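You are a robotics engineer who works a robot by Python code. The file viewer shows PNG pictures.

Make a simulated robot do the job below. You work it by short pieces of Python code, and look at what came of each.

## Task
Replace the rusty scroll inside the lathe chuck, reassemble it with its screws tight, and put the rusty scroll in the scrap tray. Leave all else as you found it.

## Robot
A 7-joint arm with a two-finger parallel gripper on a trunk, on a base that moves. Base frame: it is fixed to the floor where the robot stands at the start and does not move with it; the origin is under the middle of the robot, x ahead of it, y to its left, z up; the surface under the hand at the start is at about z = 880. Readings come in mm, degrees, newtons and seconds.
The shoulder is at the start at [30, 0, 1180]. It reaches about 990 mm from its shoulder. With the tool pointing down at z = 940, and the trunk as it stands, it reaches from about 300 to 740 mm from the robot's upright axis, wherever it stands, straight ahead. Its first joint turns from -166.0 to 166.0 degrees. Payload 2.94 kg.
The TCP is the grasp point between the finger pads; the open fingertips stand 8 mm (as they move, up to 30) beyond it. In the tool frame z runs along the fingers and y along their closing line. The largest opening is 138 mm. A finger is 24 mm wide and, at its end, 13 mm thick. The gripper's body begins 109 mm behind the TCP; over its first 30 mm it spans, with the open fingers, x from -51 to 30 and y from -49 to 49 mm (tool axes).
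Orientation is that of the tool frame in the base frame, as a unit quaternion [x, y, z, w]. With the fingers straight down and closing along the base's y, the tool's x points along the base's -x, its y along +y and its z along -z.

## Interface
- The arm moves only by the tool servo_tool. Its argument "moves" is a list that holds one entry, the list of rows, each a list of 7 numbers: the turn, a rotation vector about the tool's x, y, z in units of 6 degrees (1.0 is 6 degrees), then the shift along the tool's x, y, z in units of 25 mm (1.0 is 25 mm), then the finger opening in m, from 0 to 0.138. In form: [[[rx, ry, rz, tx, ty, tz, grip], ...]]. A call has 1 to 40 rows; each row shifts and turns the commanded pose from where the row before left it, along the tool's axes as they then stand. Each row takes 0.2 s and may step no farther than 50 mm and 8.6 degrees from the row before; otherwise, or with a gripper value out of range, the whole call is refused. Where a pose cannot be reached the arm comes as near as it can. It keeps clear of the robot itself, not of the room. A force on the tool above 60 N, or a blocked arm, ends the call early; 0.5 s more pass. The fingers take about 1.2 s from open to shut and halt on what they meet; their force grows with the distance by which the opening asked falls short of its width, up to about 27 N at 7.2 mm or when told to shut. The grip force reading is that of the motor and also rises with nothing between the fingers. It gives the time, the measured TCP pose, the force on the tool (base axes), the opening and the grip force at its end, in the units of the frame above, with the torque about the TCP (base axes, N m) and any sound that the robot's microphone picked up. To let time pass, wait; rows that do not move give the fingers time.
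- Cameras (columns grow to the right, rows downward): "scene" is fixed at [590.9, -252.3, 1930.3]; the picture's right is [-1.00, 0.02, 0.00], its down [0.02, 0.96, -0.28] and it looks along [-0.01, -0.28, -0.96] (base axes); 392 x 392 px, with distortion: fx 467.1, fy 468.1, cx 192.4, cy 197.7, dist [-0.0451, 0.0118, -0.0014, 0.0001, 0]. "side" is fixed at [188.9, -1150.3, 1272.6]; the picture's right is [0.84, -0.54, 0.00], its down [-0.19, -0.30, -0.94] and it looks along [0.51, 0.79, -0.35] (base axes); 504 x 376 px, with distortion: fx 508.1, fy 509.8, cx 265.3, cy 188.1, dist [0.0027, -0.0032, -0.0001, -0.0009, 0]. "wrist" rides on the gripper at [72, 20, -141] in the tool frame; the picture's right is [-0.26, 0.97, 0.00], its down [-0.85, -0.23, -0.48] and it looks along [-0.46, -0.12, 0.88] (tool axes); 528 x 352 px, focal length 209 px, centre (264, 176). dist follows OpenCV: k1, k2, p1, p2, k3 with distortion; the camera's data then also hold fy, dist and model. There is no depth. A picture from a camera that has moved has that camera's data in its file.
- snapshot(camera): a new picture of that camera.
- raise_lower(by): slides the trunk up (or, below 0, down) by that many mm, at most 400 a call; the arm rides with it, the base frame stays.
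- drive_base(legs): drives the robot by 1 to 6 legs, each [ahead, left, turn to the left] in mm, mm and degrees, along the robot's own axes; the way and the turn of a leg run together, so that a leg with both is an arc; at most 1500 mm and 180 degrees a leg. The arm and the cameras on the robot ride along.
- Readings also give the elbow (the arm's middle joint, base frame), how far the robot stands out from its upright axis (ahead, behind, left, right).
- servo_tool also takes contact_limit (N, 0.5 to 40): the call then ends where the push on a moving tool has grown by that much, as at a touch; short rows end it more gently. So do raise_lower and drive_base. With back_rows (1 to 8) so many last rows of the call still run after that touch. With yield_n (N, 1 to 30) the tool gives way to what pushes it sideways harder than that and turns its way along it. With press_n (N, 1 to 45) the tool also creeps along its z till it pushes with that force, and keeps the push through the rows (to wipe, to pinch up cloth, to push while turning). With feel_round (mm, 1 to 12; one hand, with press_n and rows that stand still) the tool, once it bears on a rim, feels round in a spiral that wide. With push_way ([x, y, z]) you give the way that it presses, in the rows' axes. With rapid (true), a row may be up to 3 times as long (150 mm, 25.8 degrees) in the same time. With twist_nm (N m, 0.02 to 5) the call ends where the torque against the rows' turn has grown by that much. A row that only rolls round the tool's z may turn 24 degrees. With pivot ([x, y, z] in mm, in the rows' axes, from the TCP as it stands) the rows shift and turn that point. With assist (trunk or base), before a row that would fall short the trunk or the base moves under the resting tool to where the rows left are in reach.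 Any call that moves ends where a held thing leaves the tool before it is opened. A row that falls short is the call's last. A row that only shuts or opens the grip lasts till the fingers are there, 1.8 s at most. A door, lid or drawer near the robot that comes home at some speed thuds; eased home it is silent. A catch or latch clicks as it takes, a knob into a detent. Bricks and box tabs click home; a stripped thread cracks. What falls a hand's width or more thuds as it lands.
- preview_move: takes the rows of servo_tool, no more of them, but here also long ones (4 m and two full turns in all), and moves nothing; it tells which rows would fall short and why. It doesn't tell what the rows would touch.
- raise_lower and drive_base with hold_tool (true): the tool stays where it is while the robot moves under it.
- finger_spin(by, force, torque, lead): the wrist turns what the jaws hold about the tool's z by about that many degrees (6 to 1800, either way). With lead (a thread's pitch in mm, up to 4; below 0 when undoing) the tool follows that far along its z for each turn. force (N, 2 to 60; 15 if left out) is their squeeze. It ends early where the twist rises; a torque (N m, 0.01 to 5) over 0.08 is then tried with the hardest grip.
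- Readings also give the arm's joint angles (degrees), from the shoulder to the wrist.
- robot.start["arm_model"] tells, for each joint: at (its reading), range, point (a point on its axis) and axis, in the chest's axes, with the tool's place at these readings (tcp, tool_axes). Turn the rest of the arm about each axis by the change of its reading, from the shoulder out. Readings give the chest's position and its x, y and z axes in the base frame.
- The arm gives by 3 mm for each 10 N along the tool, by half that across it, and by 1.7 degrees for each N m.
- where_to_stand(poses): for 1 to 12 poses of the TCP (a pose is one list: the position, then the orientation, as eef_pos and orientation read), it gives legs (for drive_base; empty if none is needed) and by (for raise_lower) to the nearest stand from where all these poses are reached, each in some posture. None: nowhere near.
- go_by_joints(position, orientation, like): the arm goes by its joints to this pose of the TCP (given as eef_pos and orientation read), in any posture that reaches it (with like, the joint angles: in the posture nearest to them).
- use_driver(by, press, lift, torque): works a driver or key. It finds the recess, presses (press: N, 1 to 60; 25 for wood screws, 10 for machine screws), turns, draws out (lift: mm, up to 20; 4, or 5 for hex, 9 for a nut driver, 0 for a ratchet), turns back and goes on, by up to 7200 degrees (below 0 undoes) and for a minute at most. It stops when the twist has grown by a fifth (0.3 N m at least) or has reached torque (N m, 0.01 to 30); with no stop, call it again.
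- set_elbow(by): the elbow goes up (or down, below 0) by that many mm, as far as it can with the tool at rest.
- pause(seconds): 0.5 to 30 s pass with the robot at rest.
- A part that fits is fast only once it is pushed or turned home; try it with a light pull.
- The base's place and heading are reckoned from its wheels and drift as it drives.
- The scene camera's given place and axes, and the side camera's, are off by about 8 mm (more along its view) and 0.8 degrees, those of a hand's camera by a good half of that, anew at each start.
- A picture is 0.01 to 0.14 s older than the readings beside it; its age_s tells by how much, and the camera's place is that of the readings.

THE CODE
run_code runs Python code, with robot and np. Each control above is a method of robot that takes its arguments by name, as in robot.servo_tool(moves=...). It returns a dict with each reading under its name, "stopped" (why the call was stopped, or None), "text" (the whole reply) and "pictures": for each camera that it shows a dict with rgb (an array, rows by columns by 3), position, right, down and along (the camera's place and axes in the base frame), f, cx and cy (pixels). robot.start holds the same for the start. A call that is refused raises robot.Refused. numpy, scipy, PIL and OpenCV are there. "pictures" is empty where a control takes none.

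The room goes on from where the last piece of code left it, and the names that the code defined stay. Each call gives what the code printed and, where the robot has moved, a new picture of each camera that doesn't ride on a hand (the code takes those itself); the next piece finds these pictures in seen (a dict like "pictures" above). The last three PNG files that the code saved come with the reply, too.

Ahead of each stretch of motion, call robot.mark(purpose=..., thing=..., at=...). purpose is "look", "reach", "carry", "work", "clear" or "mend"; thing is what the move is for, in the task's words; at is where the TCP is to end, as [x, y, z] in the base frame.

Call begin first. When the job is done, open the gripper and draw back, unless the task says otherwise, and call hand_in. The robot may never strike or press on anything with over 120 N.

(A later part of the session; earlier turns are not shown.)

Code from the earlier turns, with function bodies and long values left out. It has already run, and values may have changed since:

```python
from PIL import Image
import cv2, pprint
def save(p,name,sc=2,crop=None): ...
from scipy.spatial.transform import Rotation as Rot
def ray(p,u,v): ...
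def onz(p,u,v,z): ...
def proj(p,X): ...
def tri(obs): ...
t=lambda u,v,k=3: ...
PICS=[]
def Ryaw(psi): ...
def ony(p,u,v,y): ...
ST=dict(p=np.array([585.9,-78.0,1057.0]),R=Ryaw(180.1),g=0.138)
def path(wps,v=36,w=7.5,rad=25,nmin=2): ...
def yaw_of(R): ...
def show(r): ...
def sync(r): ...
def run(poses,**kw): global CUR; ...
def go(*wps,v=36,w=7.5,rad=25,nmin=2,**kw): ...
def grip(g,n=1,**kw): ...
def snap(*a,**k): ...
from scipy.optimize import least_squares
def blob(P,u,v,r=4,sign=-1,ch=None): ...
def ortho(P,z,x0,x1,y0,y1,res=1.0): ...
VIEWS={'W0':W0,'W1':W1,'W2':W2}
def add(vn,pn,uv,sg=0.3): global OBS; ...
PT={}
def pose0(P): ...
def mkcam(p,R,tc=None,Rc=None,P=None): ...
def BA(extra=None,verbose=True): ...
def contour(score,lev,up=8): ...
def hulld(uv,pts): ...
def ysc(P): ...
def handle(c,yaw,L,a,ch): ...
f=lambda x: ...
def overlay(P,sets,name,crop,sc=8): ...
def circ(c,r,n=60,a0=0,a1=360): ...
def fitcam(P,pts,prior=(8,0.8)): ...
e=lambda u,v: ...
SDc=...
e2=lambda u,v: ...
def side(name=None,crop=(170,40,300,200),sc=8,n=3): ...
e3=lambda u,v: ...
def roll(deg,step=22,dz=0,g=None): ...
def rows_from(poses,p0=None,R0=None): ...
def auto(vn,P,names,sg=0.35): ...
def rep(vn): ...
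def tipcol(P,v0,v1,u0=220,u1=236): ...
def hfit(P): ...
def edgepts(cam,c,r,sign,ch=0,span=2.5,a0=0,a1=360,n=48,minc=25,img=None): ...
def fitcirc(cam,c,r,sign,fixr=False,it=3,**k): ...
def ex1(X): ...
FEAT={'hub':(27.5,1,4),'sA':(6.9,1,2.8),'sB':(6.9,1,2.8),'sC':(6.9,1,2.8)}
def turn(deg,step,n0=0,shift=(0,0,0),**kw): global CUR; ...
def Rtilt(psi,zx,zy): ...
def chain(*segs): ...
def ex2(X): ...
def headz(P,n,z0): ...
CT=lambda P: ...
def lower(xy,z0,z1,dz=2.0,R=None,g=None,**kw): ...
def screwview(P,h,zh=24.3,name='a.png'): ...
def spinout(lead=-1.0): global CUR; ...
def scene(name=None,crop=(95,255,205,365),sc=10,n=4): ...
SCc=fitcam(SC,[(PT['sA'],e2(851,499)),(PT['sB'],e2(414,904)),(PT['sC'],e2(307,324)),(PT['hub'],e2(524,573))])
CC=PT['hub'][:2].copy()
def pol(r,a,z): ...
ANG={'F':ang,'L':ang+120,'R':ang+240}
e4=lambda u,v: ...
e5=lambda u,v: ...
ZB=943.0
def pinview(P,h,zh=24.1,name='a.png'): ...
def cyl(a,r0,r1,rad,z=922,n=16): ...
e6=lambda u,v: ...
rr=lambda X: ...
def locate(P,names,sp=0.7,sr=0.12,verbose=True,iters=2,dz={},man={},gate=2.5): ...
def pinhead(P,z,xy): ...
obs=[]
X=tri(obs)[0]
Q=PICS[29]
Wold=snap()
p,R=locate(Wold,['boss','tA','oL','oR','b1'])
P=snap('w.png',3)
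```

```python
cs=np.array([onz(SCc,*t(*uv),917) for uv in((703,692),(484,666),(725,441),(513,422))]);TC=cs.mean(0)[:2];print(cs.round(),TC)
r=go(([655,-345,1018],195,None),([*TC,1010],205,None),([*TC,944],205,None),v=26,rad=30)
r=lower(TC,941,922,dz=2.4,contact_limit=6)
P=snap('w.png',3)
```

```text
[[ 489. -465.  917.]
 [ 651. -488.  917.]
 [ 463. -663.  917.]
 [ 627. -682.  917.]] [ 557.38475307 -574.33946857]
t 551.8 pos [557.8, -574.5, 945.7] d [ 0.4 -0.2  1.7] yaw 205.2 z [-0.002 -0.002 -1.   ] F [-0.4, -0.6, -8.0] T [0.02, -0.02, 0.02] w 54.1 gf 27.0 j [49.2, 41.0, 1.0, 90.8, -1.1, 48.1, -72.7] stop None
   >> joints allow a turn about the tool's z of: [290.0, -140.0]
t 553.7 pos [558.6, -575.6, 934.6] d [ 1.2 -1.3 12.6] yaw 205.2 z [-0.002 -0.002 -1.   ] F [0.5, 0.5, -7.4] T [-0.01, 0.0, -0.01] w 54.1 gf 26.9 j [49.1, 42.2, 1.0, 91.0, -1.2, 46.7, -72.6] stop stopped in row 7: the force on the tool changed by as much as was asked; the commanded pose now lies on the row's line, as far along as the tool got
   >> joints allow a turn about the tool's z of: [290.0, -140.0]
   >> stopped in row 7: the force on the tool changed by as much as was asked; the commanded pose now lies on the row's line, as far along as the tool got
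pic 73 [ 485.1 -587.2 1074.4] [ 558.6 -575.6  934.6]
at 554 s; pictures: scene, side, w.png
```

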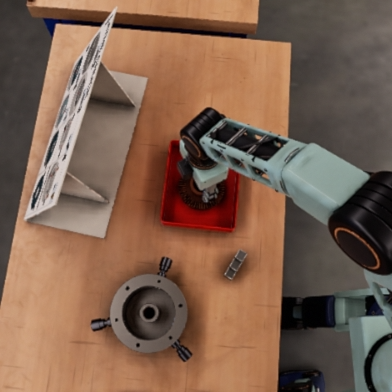

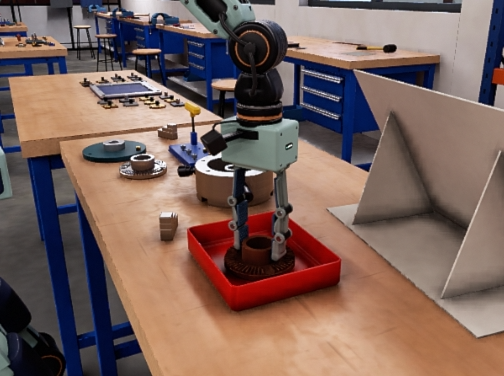

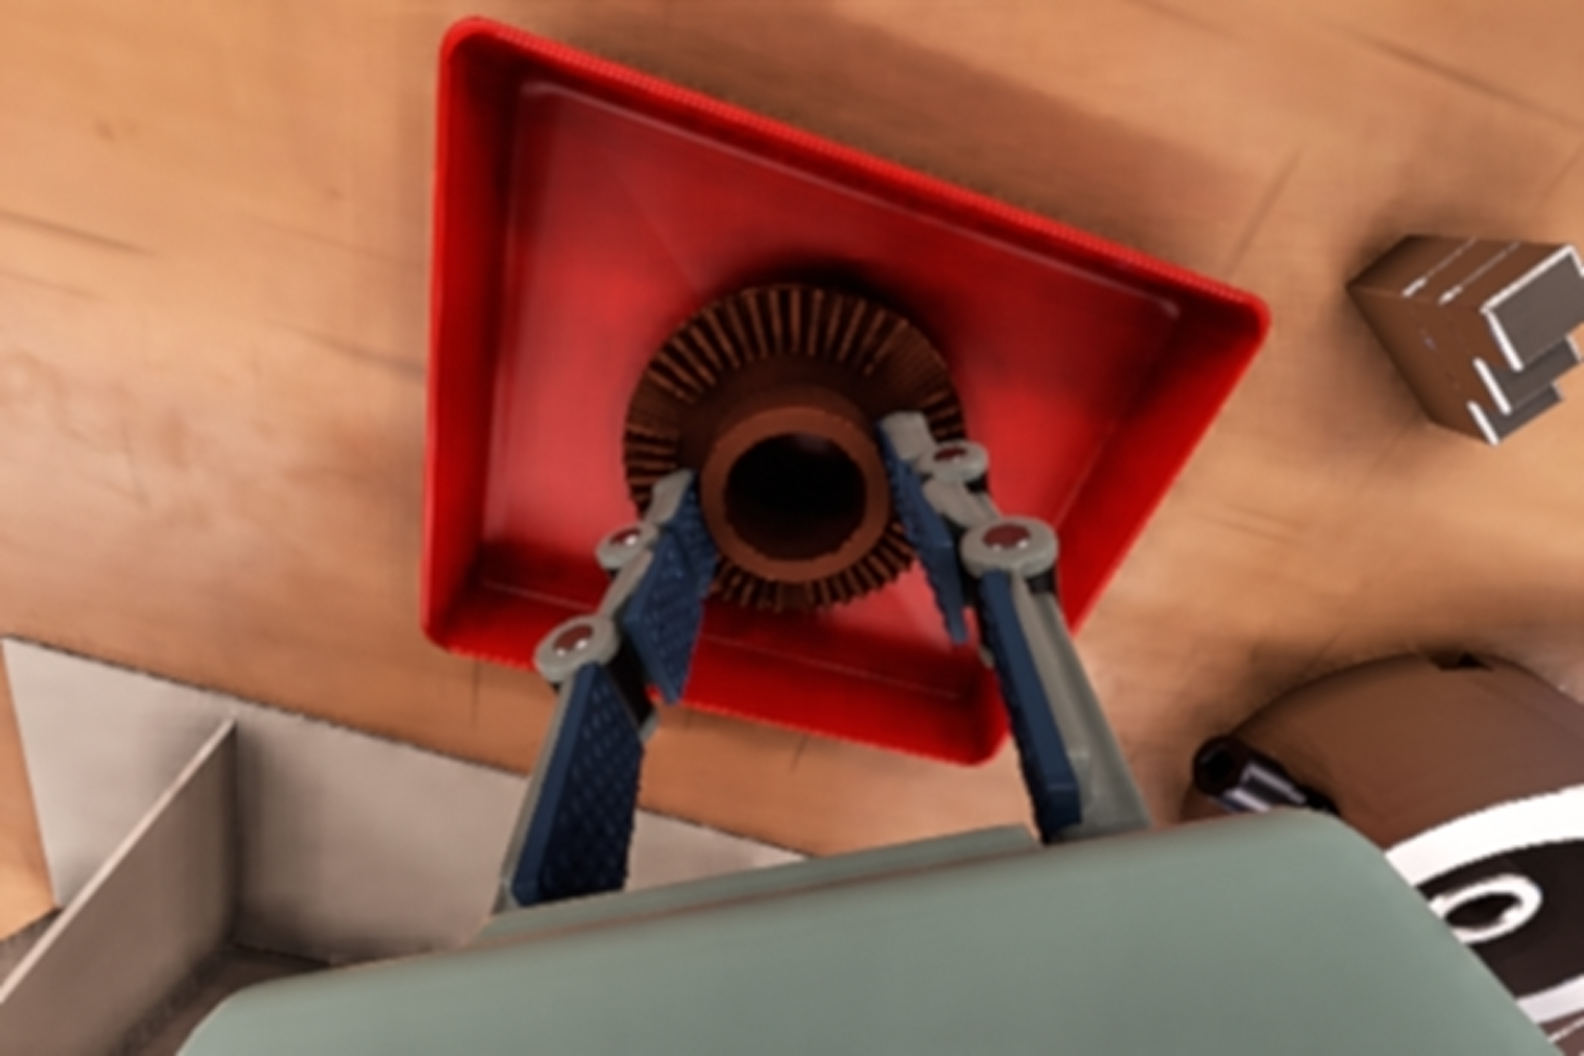

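```python
Q=scene('a.png',(80,245,210,375),8);SCempty=Q
ST['p'],ST['R']=np.array([*TC,934.2]),Ryaw(205)
robot.mark(purpose="clear",thing="rusty scroll",at=[*TC.round(1),985])
r=run([(np.r_[TC,933],ST['R'],0.0),(np.r_[TC,933],ST['R'],0.066)])
N=PT['new']
robot.mark(purpose="reach",thing="new scroll",at=[564,-57.2,928])
r=go(([*TC,995],None,None),([560,-120,1005],190,None),([*N[:2],990],190,64),([*N[:2],958],190,64),v=36,rad=25)
P=snap('w.png',3);FEAT['new']=(19.6,-1,3,2)
p,R=locate(P,['new','b1']);print(R.T@(N-p),fitcirc(P['cam'],N,27,1,span=3,ch=2))
```

```text
t 555.3 pos [558.4, -573.7, 931.3] d [ 1.   0.6 -1.7] yaw 205.2 z [-0.002 -0.002 -1.   ] F [0.4, 0.5, 0.3] T [0.03, 0.01, 0.03] w 65.6 gf 0.0 j [49.1, 42.4, 1.0, 91.2, -1.2, 46.4, -72.6] stop None
   >> joints allow a turn about the tool's z of: [290.0, -140.0]
t 559.5 pos [563.1, -57.5, 955.8] d [-0.9 -0.3 -2.2] yaw 190.0 z [ 0.003 -0.008 -1.   ] F [-0.2, -0.4, -0.1] T [-0.03, -0.01, -0.01] w 64.2 gf 0.1 j [-7.0, 21.4, 10.6, 125.3, -7.4, 33.9, 13.4] stop None
   >> joints allow a turn about the tool's z of: [220.0, -230.0]
pic 74 [ 488.5  -50.2 1096.7] [563.1 -57.5 955.8]
loc [563.3 -57.7 955.6] yaw 189.9 z [ 0.0014 -0.0055 -1.    ] corr [ 0.2   0.25 -0.29  0.02  0.05 -0.02] res [('new', [0.1, 0.2]), ('b1', [-0.0, -0.3])]
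[-0.71302321  0.59056387 42.86580421] (array([563.24236329, -57.35970425, 912.7       ]), np.float64(26.90490384324878), np.float64(0.19617390714955363), 40)
at 560 s; pictures: scene, side, a.png, w.png
```

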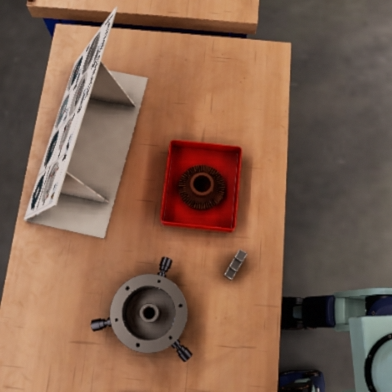

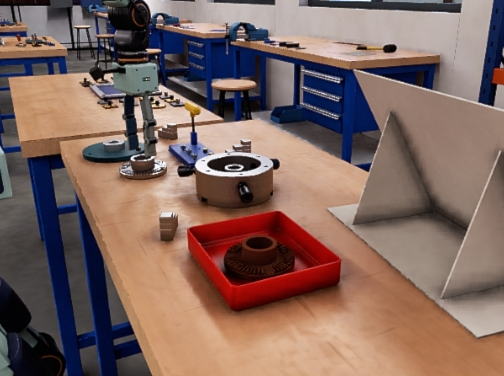

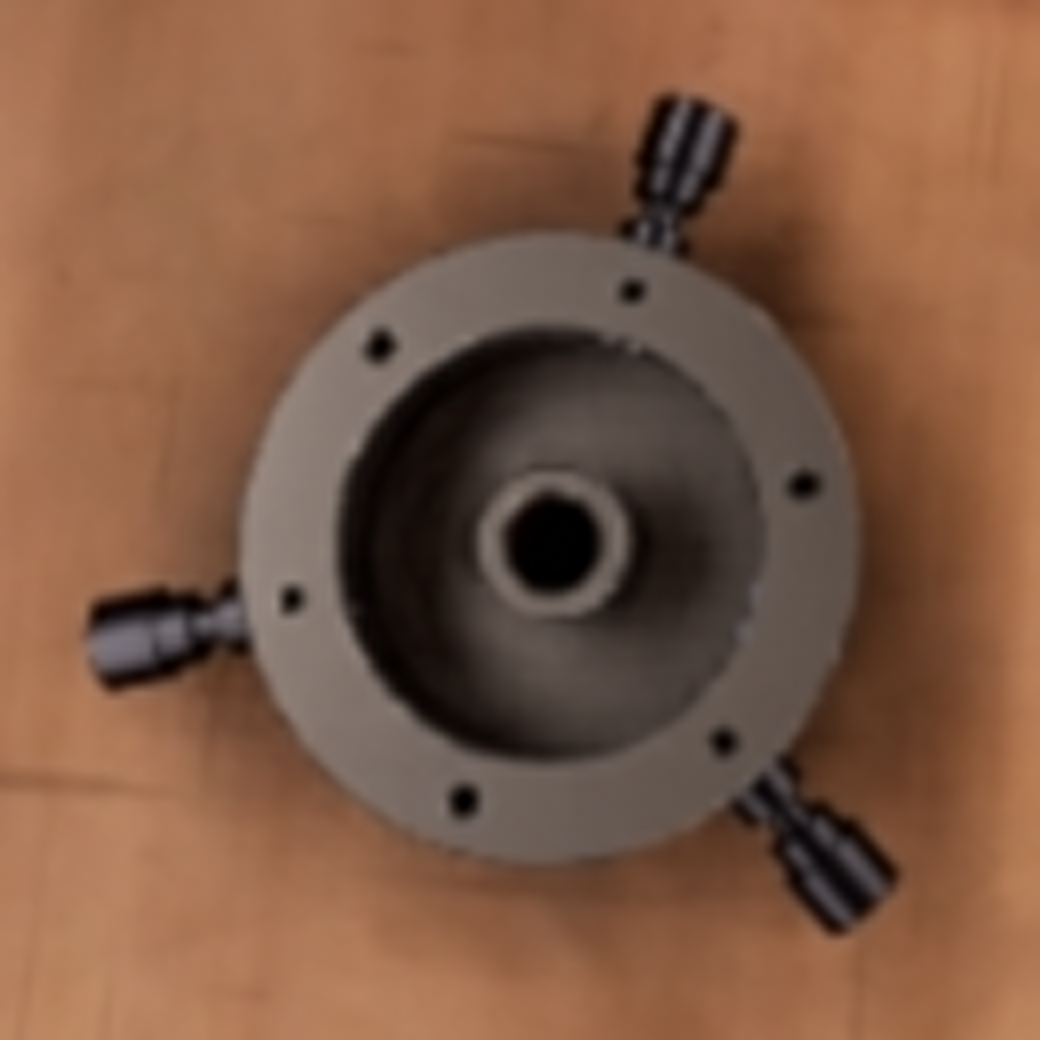

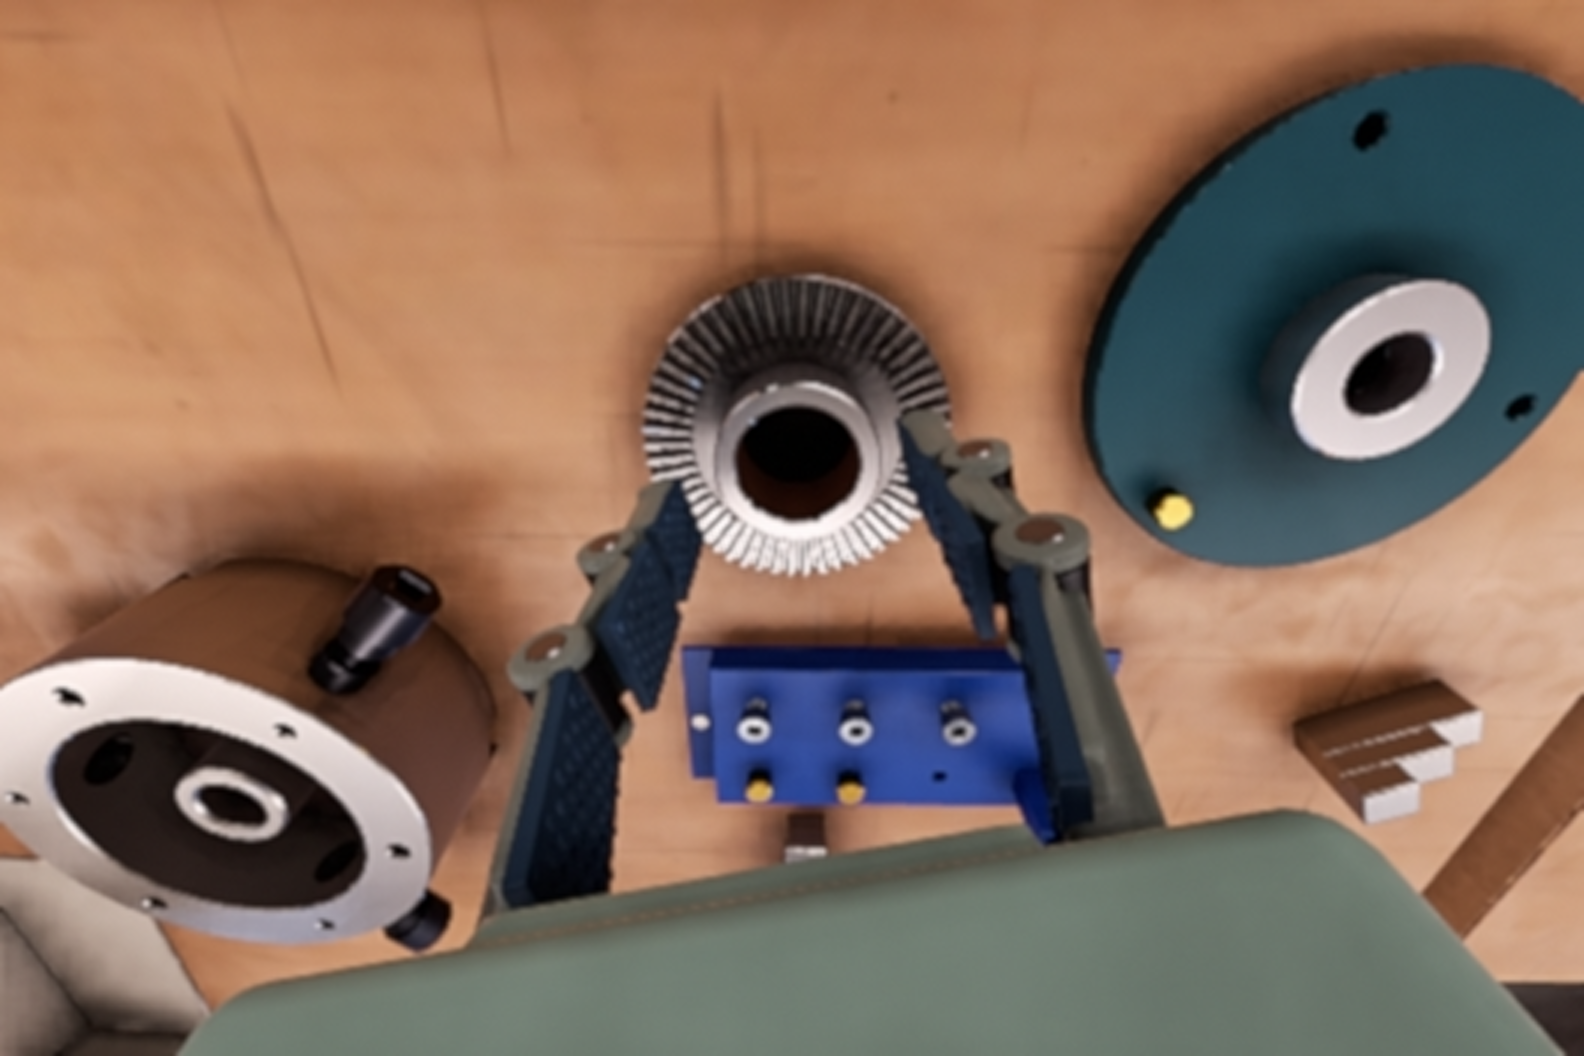

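```python
ST['p']=ST['p']+0.5*(p-ST['p'])
r=go(([563.7,-57.3,928.5],190,62),v=8,contact_limit=6)
r=grip(0)
Wn=snap();p,R=locate(Wn,['new','b1']);print(R.T@(N-p))
robot.mark(purpose="carry",thing="new scroll",at=[*CC.round(1),949.5])
r=go(([563.7,-57.3,1018],None,None),([*CC,1020],None,None),([*CC,1003],None,None),v=22,rad=22)
P=snap('w.png',3);p,R=locate(P,['tA','oL','oR','b1','p3']);print('axis in tool',R.T@(np.r_[CC,ZB]-p))
def heldcirc(P,z,r,sign,ch=0,**k):
    """circle held in the hand, fitted in the tool frame (z along the fingers)"""
    return fitcirc(CT(P),[0,0,z],r,sign,ch=ch,**k)
for nm,Q in(('old',PICS[72]),('old0',Wold),('new0',Wn),('new',P)):
    print(nm,heldcirc(Q,15.6,19.8,-1,span=3))
S=side('a.png',(170,105,290,215),9)
```

```text
t 561.2 pos [563.4, -58.4, 928.9] d [-0.3 -1.1  0.4] yaw 190.0 z [ 0.003 -0.006 -1.   ] F [0.6, 0.3, -0.9] T [-0.01, -0.01, -0.02] w 62.4 gf 0.0 j [-7.9, 25.2, 9.6, 125.8, -8.7, 29.7, 14.4] stop None
   >> joints allow a turn about the tool's z of: [220.0, -240.0]
t 562.3 pos [563.9, -56.5, 929.4] d [0.2 0.8 0.9] yaw 190.0 z [ 0.003 -0.006 -1.   ] F [0.8, -0.1, 1.1] T [0.2, 0.05, 0.05] w 54.0 gf 26.8 j [-8.1, 25.2, 9.6, 125.7, -8.7, 29.7, 14.6] stop None
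   >> mean force: [0.06, -0.04, 0.13]
   >> joints allow a turn about the tool's z of: [220.0, -240.0]
pic 75 [ 489.9  -49.3 1070. ] [563.9 -56.5 929.4]
loc [563.6 -57.  928.3] yaw 189.9 z [-2.0e-04 -4.7e-03 -1.0e+00] corr [-0.57 -0.07 -0.97  0.02  0.09 -0.04] res [('new', [0.0, 0.1]), ('b1', [-0.1, -0.5])]
[-0.37417125 -0.2052511  15.59804593]
t 566.6 pos [677.4, -291.2, 1005.4] d [ 0.8 -0.4  2.4] yaw 190.0 z [ 0.001 -0.006 -1.   ] F [-0.3, 0.0, -9.5] T [-0.04, -0.01, 0.01] w 54.0 gf 26.7 j [17.4, 29.4, 3.7, 100.4, -2.7, 50.2, -22.2] stop None
   >> joints allow a turn about the tool's z of: [240.0, -190.0]
pic 76 [ 602.6 -283.3 1145.2] [ 677.4 -291.2 1005.4]
loc [ 678.1 -291.2 1003.8] yaw 189.9 z [-7.0e-04 -6.2e-03 -1.0e+00] corr [ 0.95  0.14 -0.95 -0.05  0.01  0.03] res [('tA', [0.2, 0.2]), ('oL', [-0.2, 0.3]), ('oR', [0.0, -0.3]), ('b1', [0.1, -0.1]), ('p3', [-0.1, -0.2])]
axis in tool [ 1.29982327  1.00477544 60.84554381]
old (array([ 0.6175676 , -0.14824713, 15.6       ]), np.float64(19.960956915514124), np.float64(0.20883596676812388), 47)
Traceback (most recent call last):
  File "code86", line 13, in <module>
    print(nm,heldcirc(Q,15.6,19.8,-1,span=3))
             ~~~~~~~~^^^^^^^^^^^^^^^^^^^^^^^
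  File "code86", line 11, in heldcirc
    return fitcirc(CT(P),[0,0,z],r,sign,ch=ch,**k)
  File "code24", line 18, in fitcirc
    so=least_squares(lambda x:np.r_[np.hypot(*(X-x[:2]).T)-x[2],(x[2]-r)*(100 if fixr else 0)],[c[0],c[1],r],loss='cauchy',f_scale=.25)
  File "code24", line 18, in <lambda>
    so=least_squares(lambda x:np.r_[np.hypot(*(X-x[:2]).T)-x[2],(x[2]-r)*(100 if fixr else 0)],[c[0],c[1],r],loss='cauchy',f_scale=.25)
                                               ~^~~~~~
ValueError: operands could not be broadcast together with shapes (0,) (2,)
at 567 s; pictures: scene, side, w.png
```

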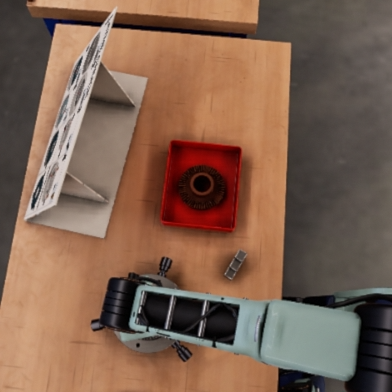

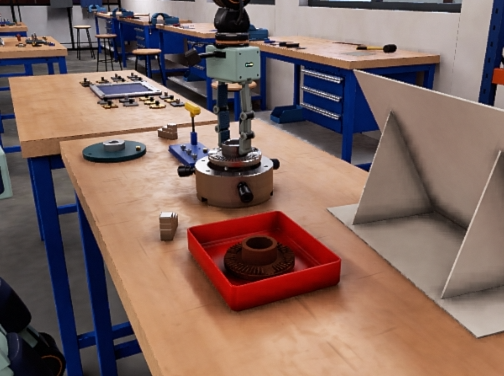

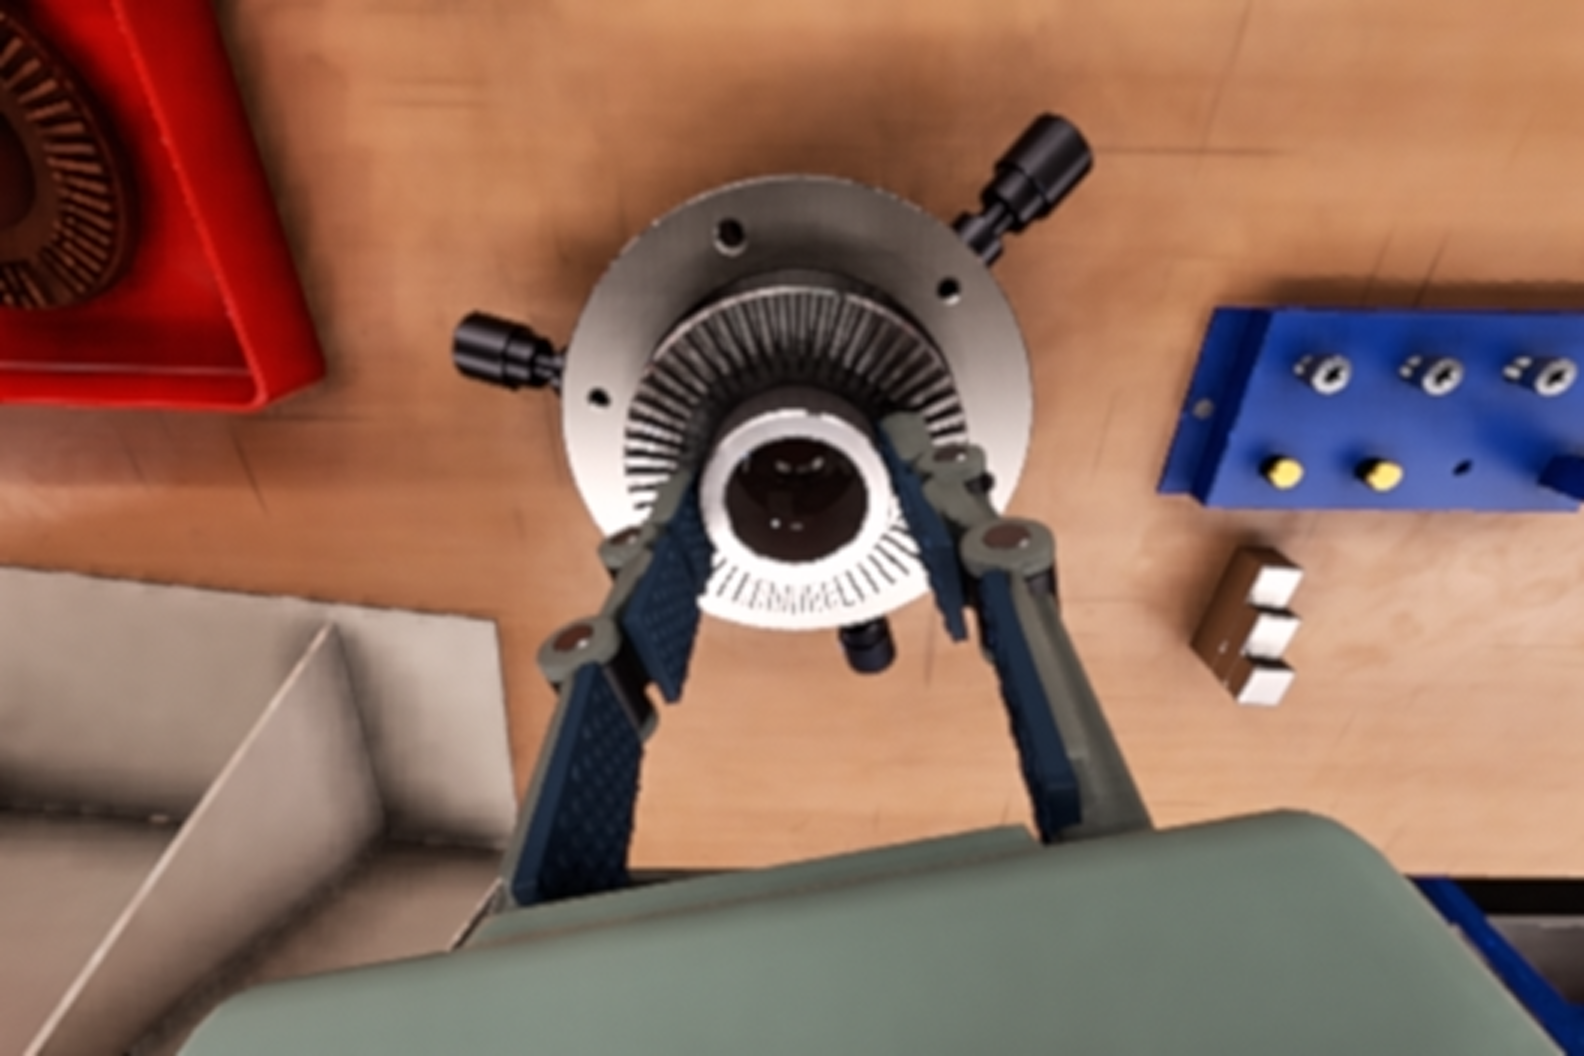

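```python
c=heldcirc(P,15.6,19.8,-1,span=3);print(c,heldcirc(Wn,15.6,19.8,-1,span=3))
off=np.array([c[0][0],c[0][1],0]);err=R.T@(np.r_[CC,ZB]-p)-off;print('err',err)
xy=ST['p'][:2]+(R@np.r_[0.7*err[:2],0])[:2];print(xy)
r=lower(xy,1000,984,dz=2.7,contact_limit=6)
P=snap();p,R=locate(P,['tA','oL','oR','b1','p3']);print('axis in tool',R.T@(np.r_[CC,ZB]-p)-off)
S=side('a.png',(170,105,290,215),9)
```

```text
(array([-0.26708818, -0.12799951, 15.6       ]), np.float64(19.957053921670866), np.float64(0.21289919894328335), 48) (array([-0.45459127, -0.19748045, 15.6       ]), np.float64(20.02036081394125), np.float64(0.21783203241723115), 48)
err [ 1.56691146  1.13277494 60.84554381]
[ 675.38730836 -290.17276223]
t 568.6 pos [675.6, -289.9, 989.5] d [0.2 0.3 5.5] yaw 189.8 z [-0.006 -0.004 -1.   ] F [-2.4, 0.9, -8.7] T [0.01, 0.09, -0.02] w 53.5 gf 26.9 j [17.3, 30.7, 3.6, 101.3, -2.8, 48.2, -22.1] stop stopped in row 7: the force on the tool changed by as much as was asked; the commanded pose now lies on the row's line, as far along as the tool got
   >> joints allow a turn about the tool's z of: [240.0, -190.0]
   >> stopped in row 7: the force on the tool changed by as much as was asked; the commanded pose now lies on the row's line, as far along as the tool got
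pic 77 [ 602.4 -283.3 1130.6] [ 675.6 -289.9  989.5]
loc [ 675.7 -290.7  988.2] yaw 189.9 z [-0.007  -0.0059 -1.    ] corr [-0.11 -0.06 -1.1  -0.08  0.06  0.06] res [('tA', [-0.3, 0.1]), ('oL', [0.0, 0.4]), ('oR', [0.2, -0.3]), ('b1', [0.4, -0.1]), ('p3', [-0.3, -0.2])]
axis in tool [-1.01836209  0.1131261  45.23956748]
at 569 s; pictures: scene, side, a.png
```

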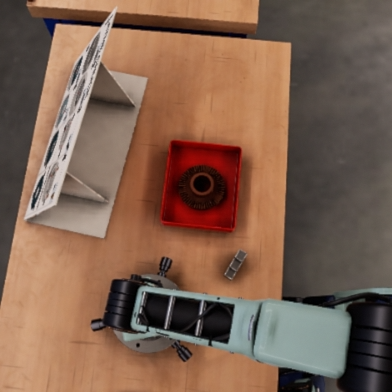

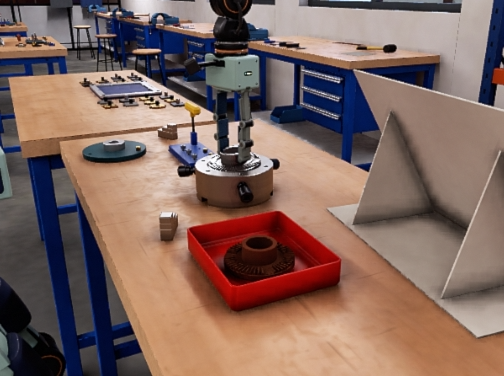

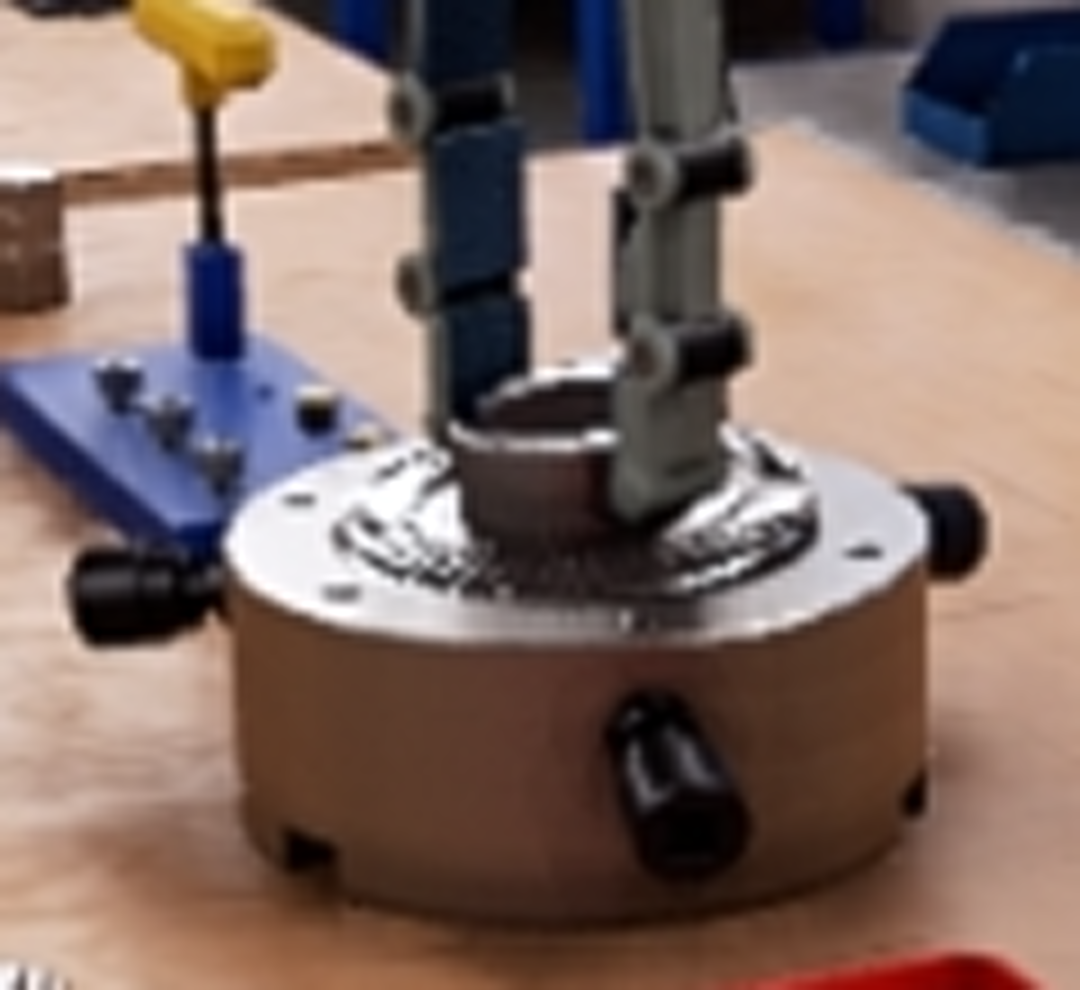

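```python
W77=P;W76=PICS[76]
c=(195,80,335,215)
A_=[cv2.resize(np.ascontiguousarray(Q['rgb'][c[1]:c[3],c[0]:c[2]]),None,fx=6,fy=6,interpolation=cv2.INTER_CUBIC) for Q in(W76,W77)]
Image.fromarray(np.hstack(A_)).save('a.png')
print(heldcirc(W77,15.6,19.8,-1,span=4))
save(S,'b.png',14,(195,135,275,185))
```

```text
(array([ 0.76749064, -0.03265702, 15.6       ]), np.float64(20.413306249602265), np.float64(0.15730442144449697), 48)
at 569 s; pictures: a.png, b.png
```

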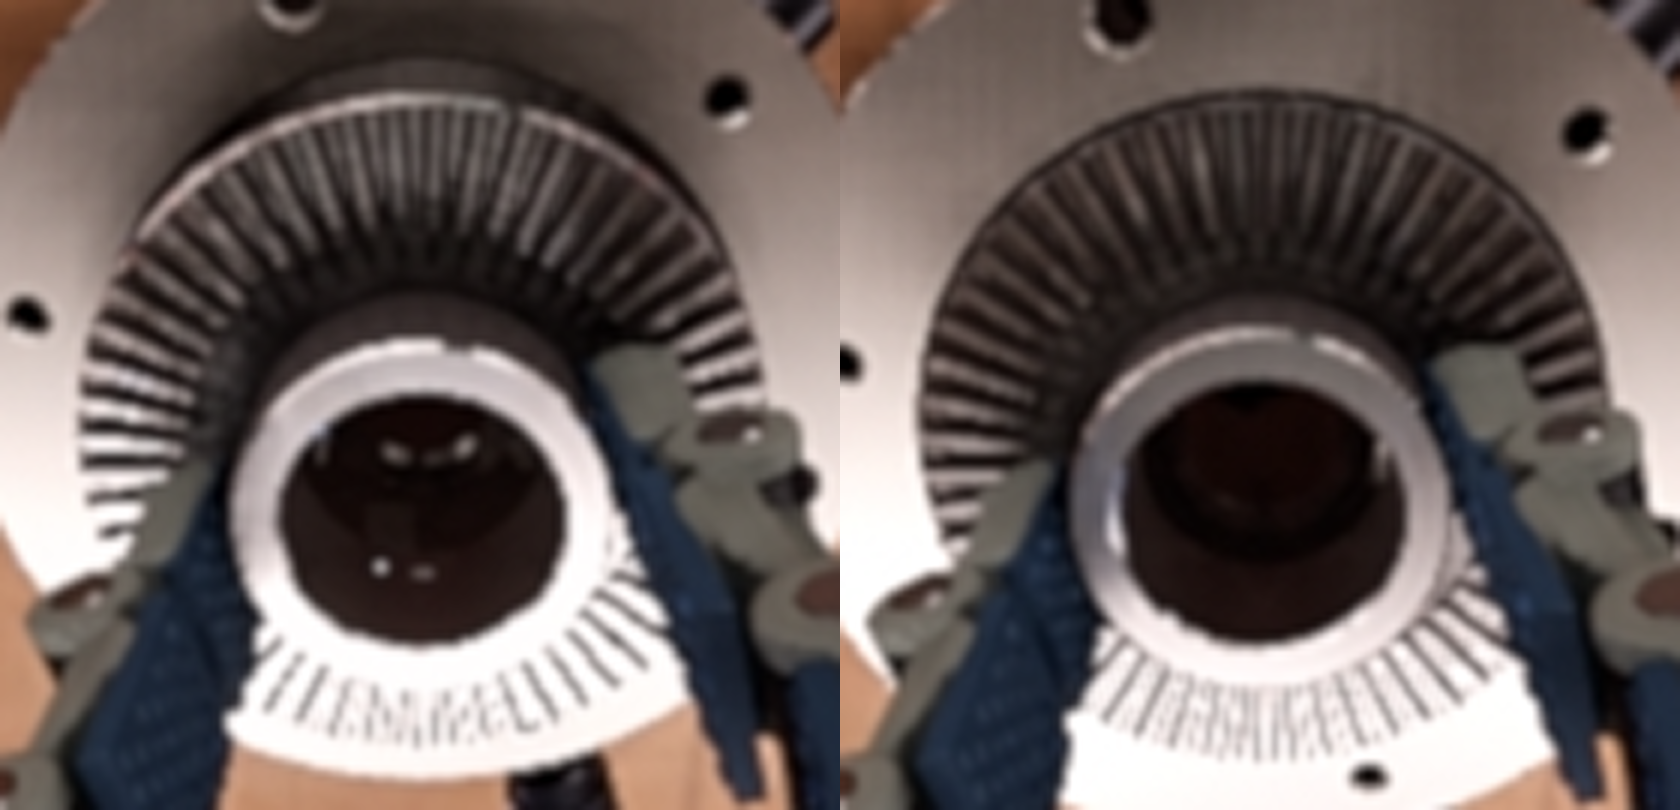

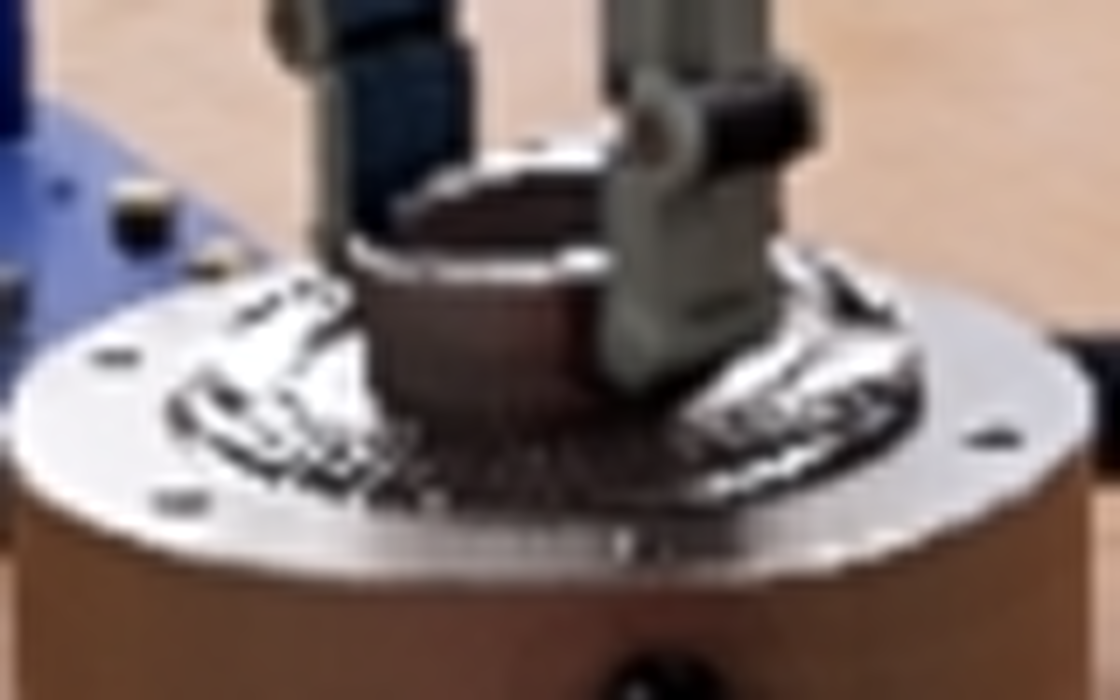

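```python
def fit3d(cam,E,c0,r,th0=0,ph=False):
    def rs(x):
        Rm=Rot.from_euler('yx',[x[3],x[4]],degrees=True).as_matrix();n=Rm[:,2];o=[]
        for u,v in E:
            o_,d=ray(cam,u,v);X=o_+d*((x[:3]-o_)@n)/(d@n);o.append(np.linalg.norm(X-x[:3])-x[5])
        return np.r_[o,(x[2]-c0[2])/.3,x[4]/.2*(0.02 if ph else 1),(x[5]-r)/2]
    so=least_squares(rs,[*c0,th0,0,r],loss='cauchy',f_scale=.25);return so.x.round(2),round(np.median(abs(so.fun)),2)
for nm,Q,cx in(('Wn',Wn,-.4),('76',W76,-.3),('77',W77,.8),('old',PICS[72],.6)):
    ct=CT(Q);E=edgepts(ct,[cx,0,15.6],20.2,-1,span=3,n=72);print(nm,fit3d(ct,E,[cx,0,15.6],20))
for nm,Q,cx in(('76',W76,-.3),('77',W77,.8)):
    ct=CT(Q);E=edgepts(ct,[cx,0,15.6],27,1,span=3,n=30,a0=-60,a1=50);print(nm,np.mean([np.hypot(*onz(ct,u,v,15.6)[:2]) for u,v in E]),len(E))
# side view overlay of the tilted hub top
p,R=W77['pose'];sets=[]
for th in(0,6,10):
    Rm=Rot.from_euler('y',-th,degrees=True).as_matrix();piv=np.array([-.3,0,22.])
    pts=np.vstack([circ([0,0,-6.4],27,30),circ([0,0,13.6],54,50)])@Rm.T+piv
    sets.append(proj(SDc,pts@R.T+p))
overlay(S,sets,'b.png',(195,135,275,185),16)
```

```text
Wn (array([-0.44, -0.2 , 15.6 ,  3.27, -0.  , 20.27]), np.float64(0.11))
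76 (array([-0.37, -0.18, 15.6 ,  3.33, -0.  , 20.29]), np.float64(0.09))
77 (array([ 8.000e-01, -2.000e-02,  1.560e+01, -4.100e-01,  0.000e+00,
        2.037e+01]), np.float64(0.16))
old (array([ 0.64, -0.13, 15.6 , -2.16, -0.  , 19.8 ]), np.float64(0.18))
76 26.853231077428212 30
77 28.422492546265683 30
at 569 s; pictures: b.png
```

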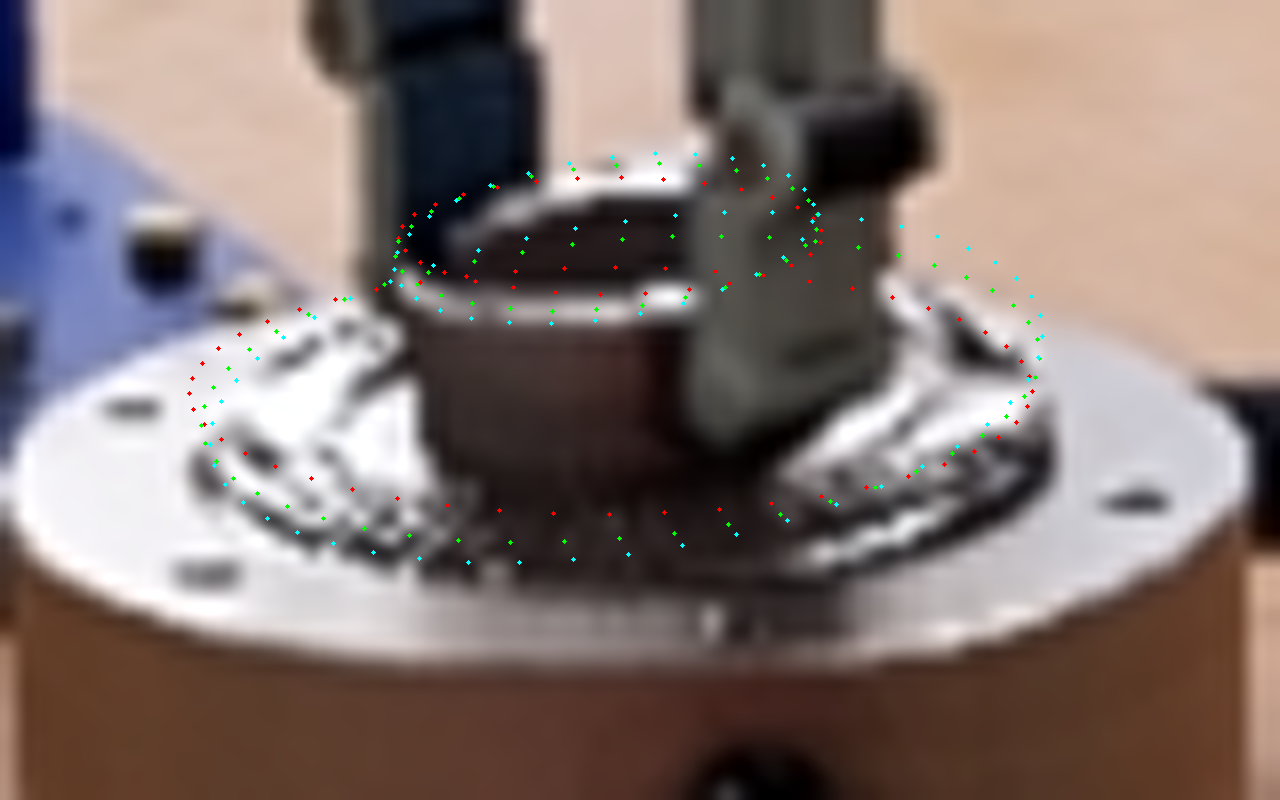

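```python
robot.mark(purpose="mend",thing="new scroll",at=[679,-290.8,990])
TH=5.5;bot=np.array([-2.35,-0.05,50.4])
ST['p'],ST['R']=np.array([676.3,-290.7,988.3]),Rtilt(190,-.001,-.005)
R1=Ryaw(190)@Rot.from_euler('y',TH,degrees=True).as_matrix()
AX=np.array([676.45,-290.8])
p1_=np.r_[AX,940.0]-R1@bot;print(p1_,R1[:,2])
r=run(path([(ST['p']+[-1,0,2.5],None,None),(p1_,R1,None)],v=2.5,w=1.5,rad=1),contact_limit=8)
P=snap();p,R=locate(P,['tA','oL','oR','b1','p3','oF']);print('bottom',p+R@bot)
S=side()
c=(195,80,335,215);save(P,'a.png',7,c)
overlay(S,[proj(SDc,circ([*AX,(p+R@bot)[2]+35],27,30)),proj(SDc,circ([*AX,(p+R@bot)[2]+8],54,50))],'b.png',(195,135,275,185),16)
```

```text
[ 678.89491181 -290.31812475  990.39320592] [-0.09438964 -0.01664344 -0.9953962 ]
t 570.5 pos [678.4, -290.4, 990.6] d [-0.5 -0.1  0.2] yaw 190.2 z [-0.089 -0.01  -0.996] F [-0.1, -0.1, -8.4] T [0.06, 0.0, 0.05] w 53.5 gf 26.4 j [15.8, 33.8, 3.0, 95.6, -4.1, 55.5, -20.8] stop None
   >> joints allow a turn about the tool's z of: [240.0, -190.0]
pic 78 [ 617.2 -282.1 1139.1] [ 678.4 -290.4  990.6]
loc [ 679.1 -290.   990.2] yaw 190.2 z [-0.0902 -0.0107 -0.9959] corr [ 0.54  0.37 -1.1  -0.06  0.05  0.04] res [('tA', [-0.0, 0.0]), ('oL', [-0.1, 0.4]), ('oR', [0.1, -0.0]), ('b1', [0.8, -0.2]), ('p3', [-0.3, -0.1]), ('oF', [-0.1, -0.1])]
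bottom [ 676.86272435 -290.22111097  939.83613588]
at 570 s; pictures: scene, side, a.png, b.png
```

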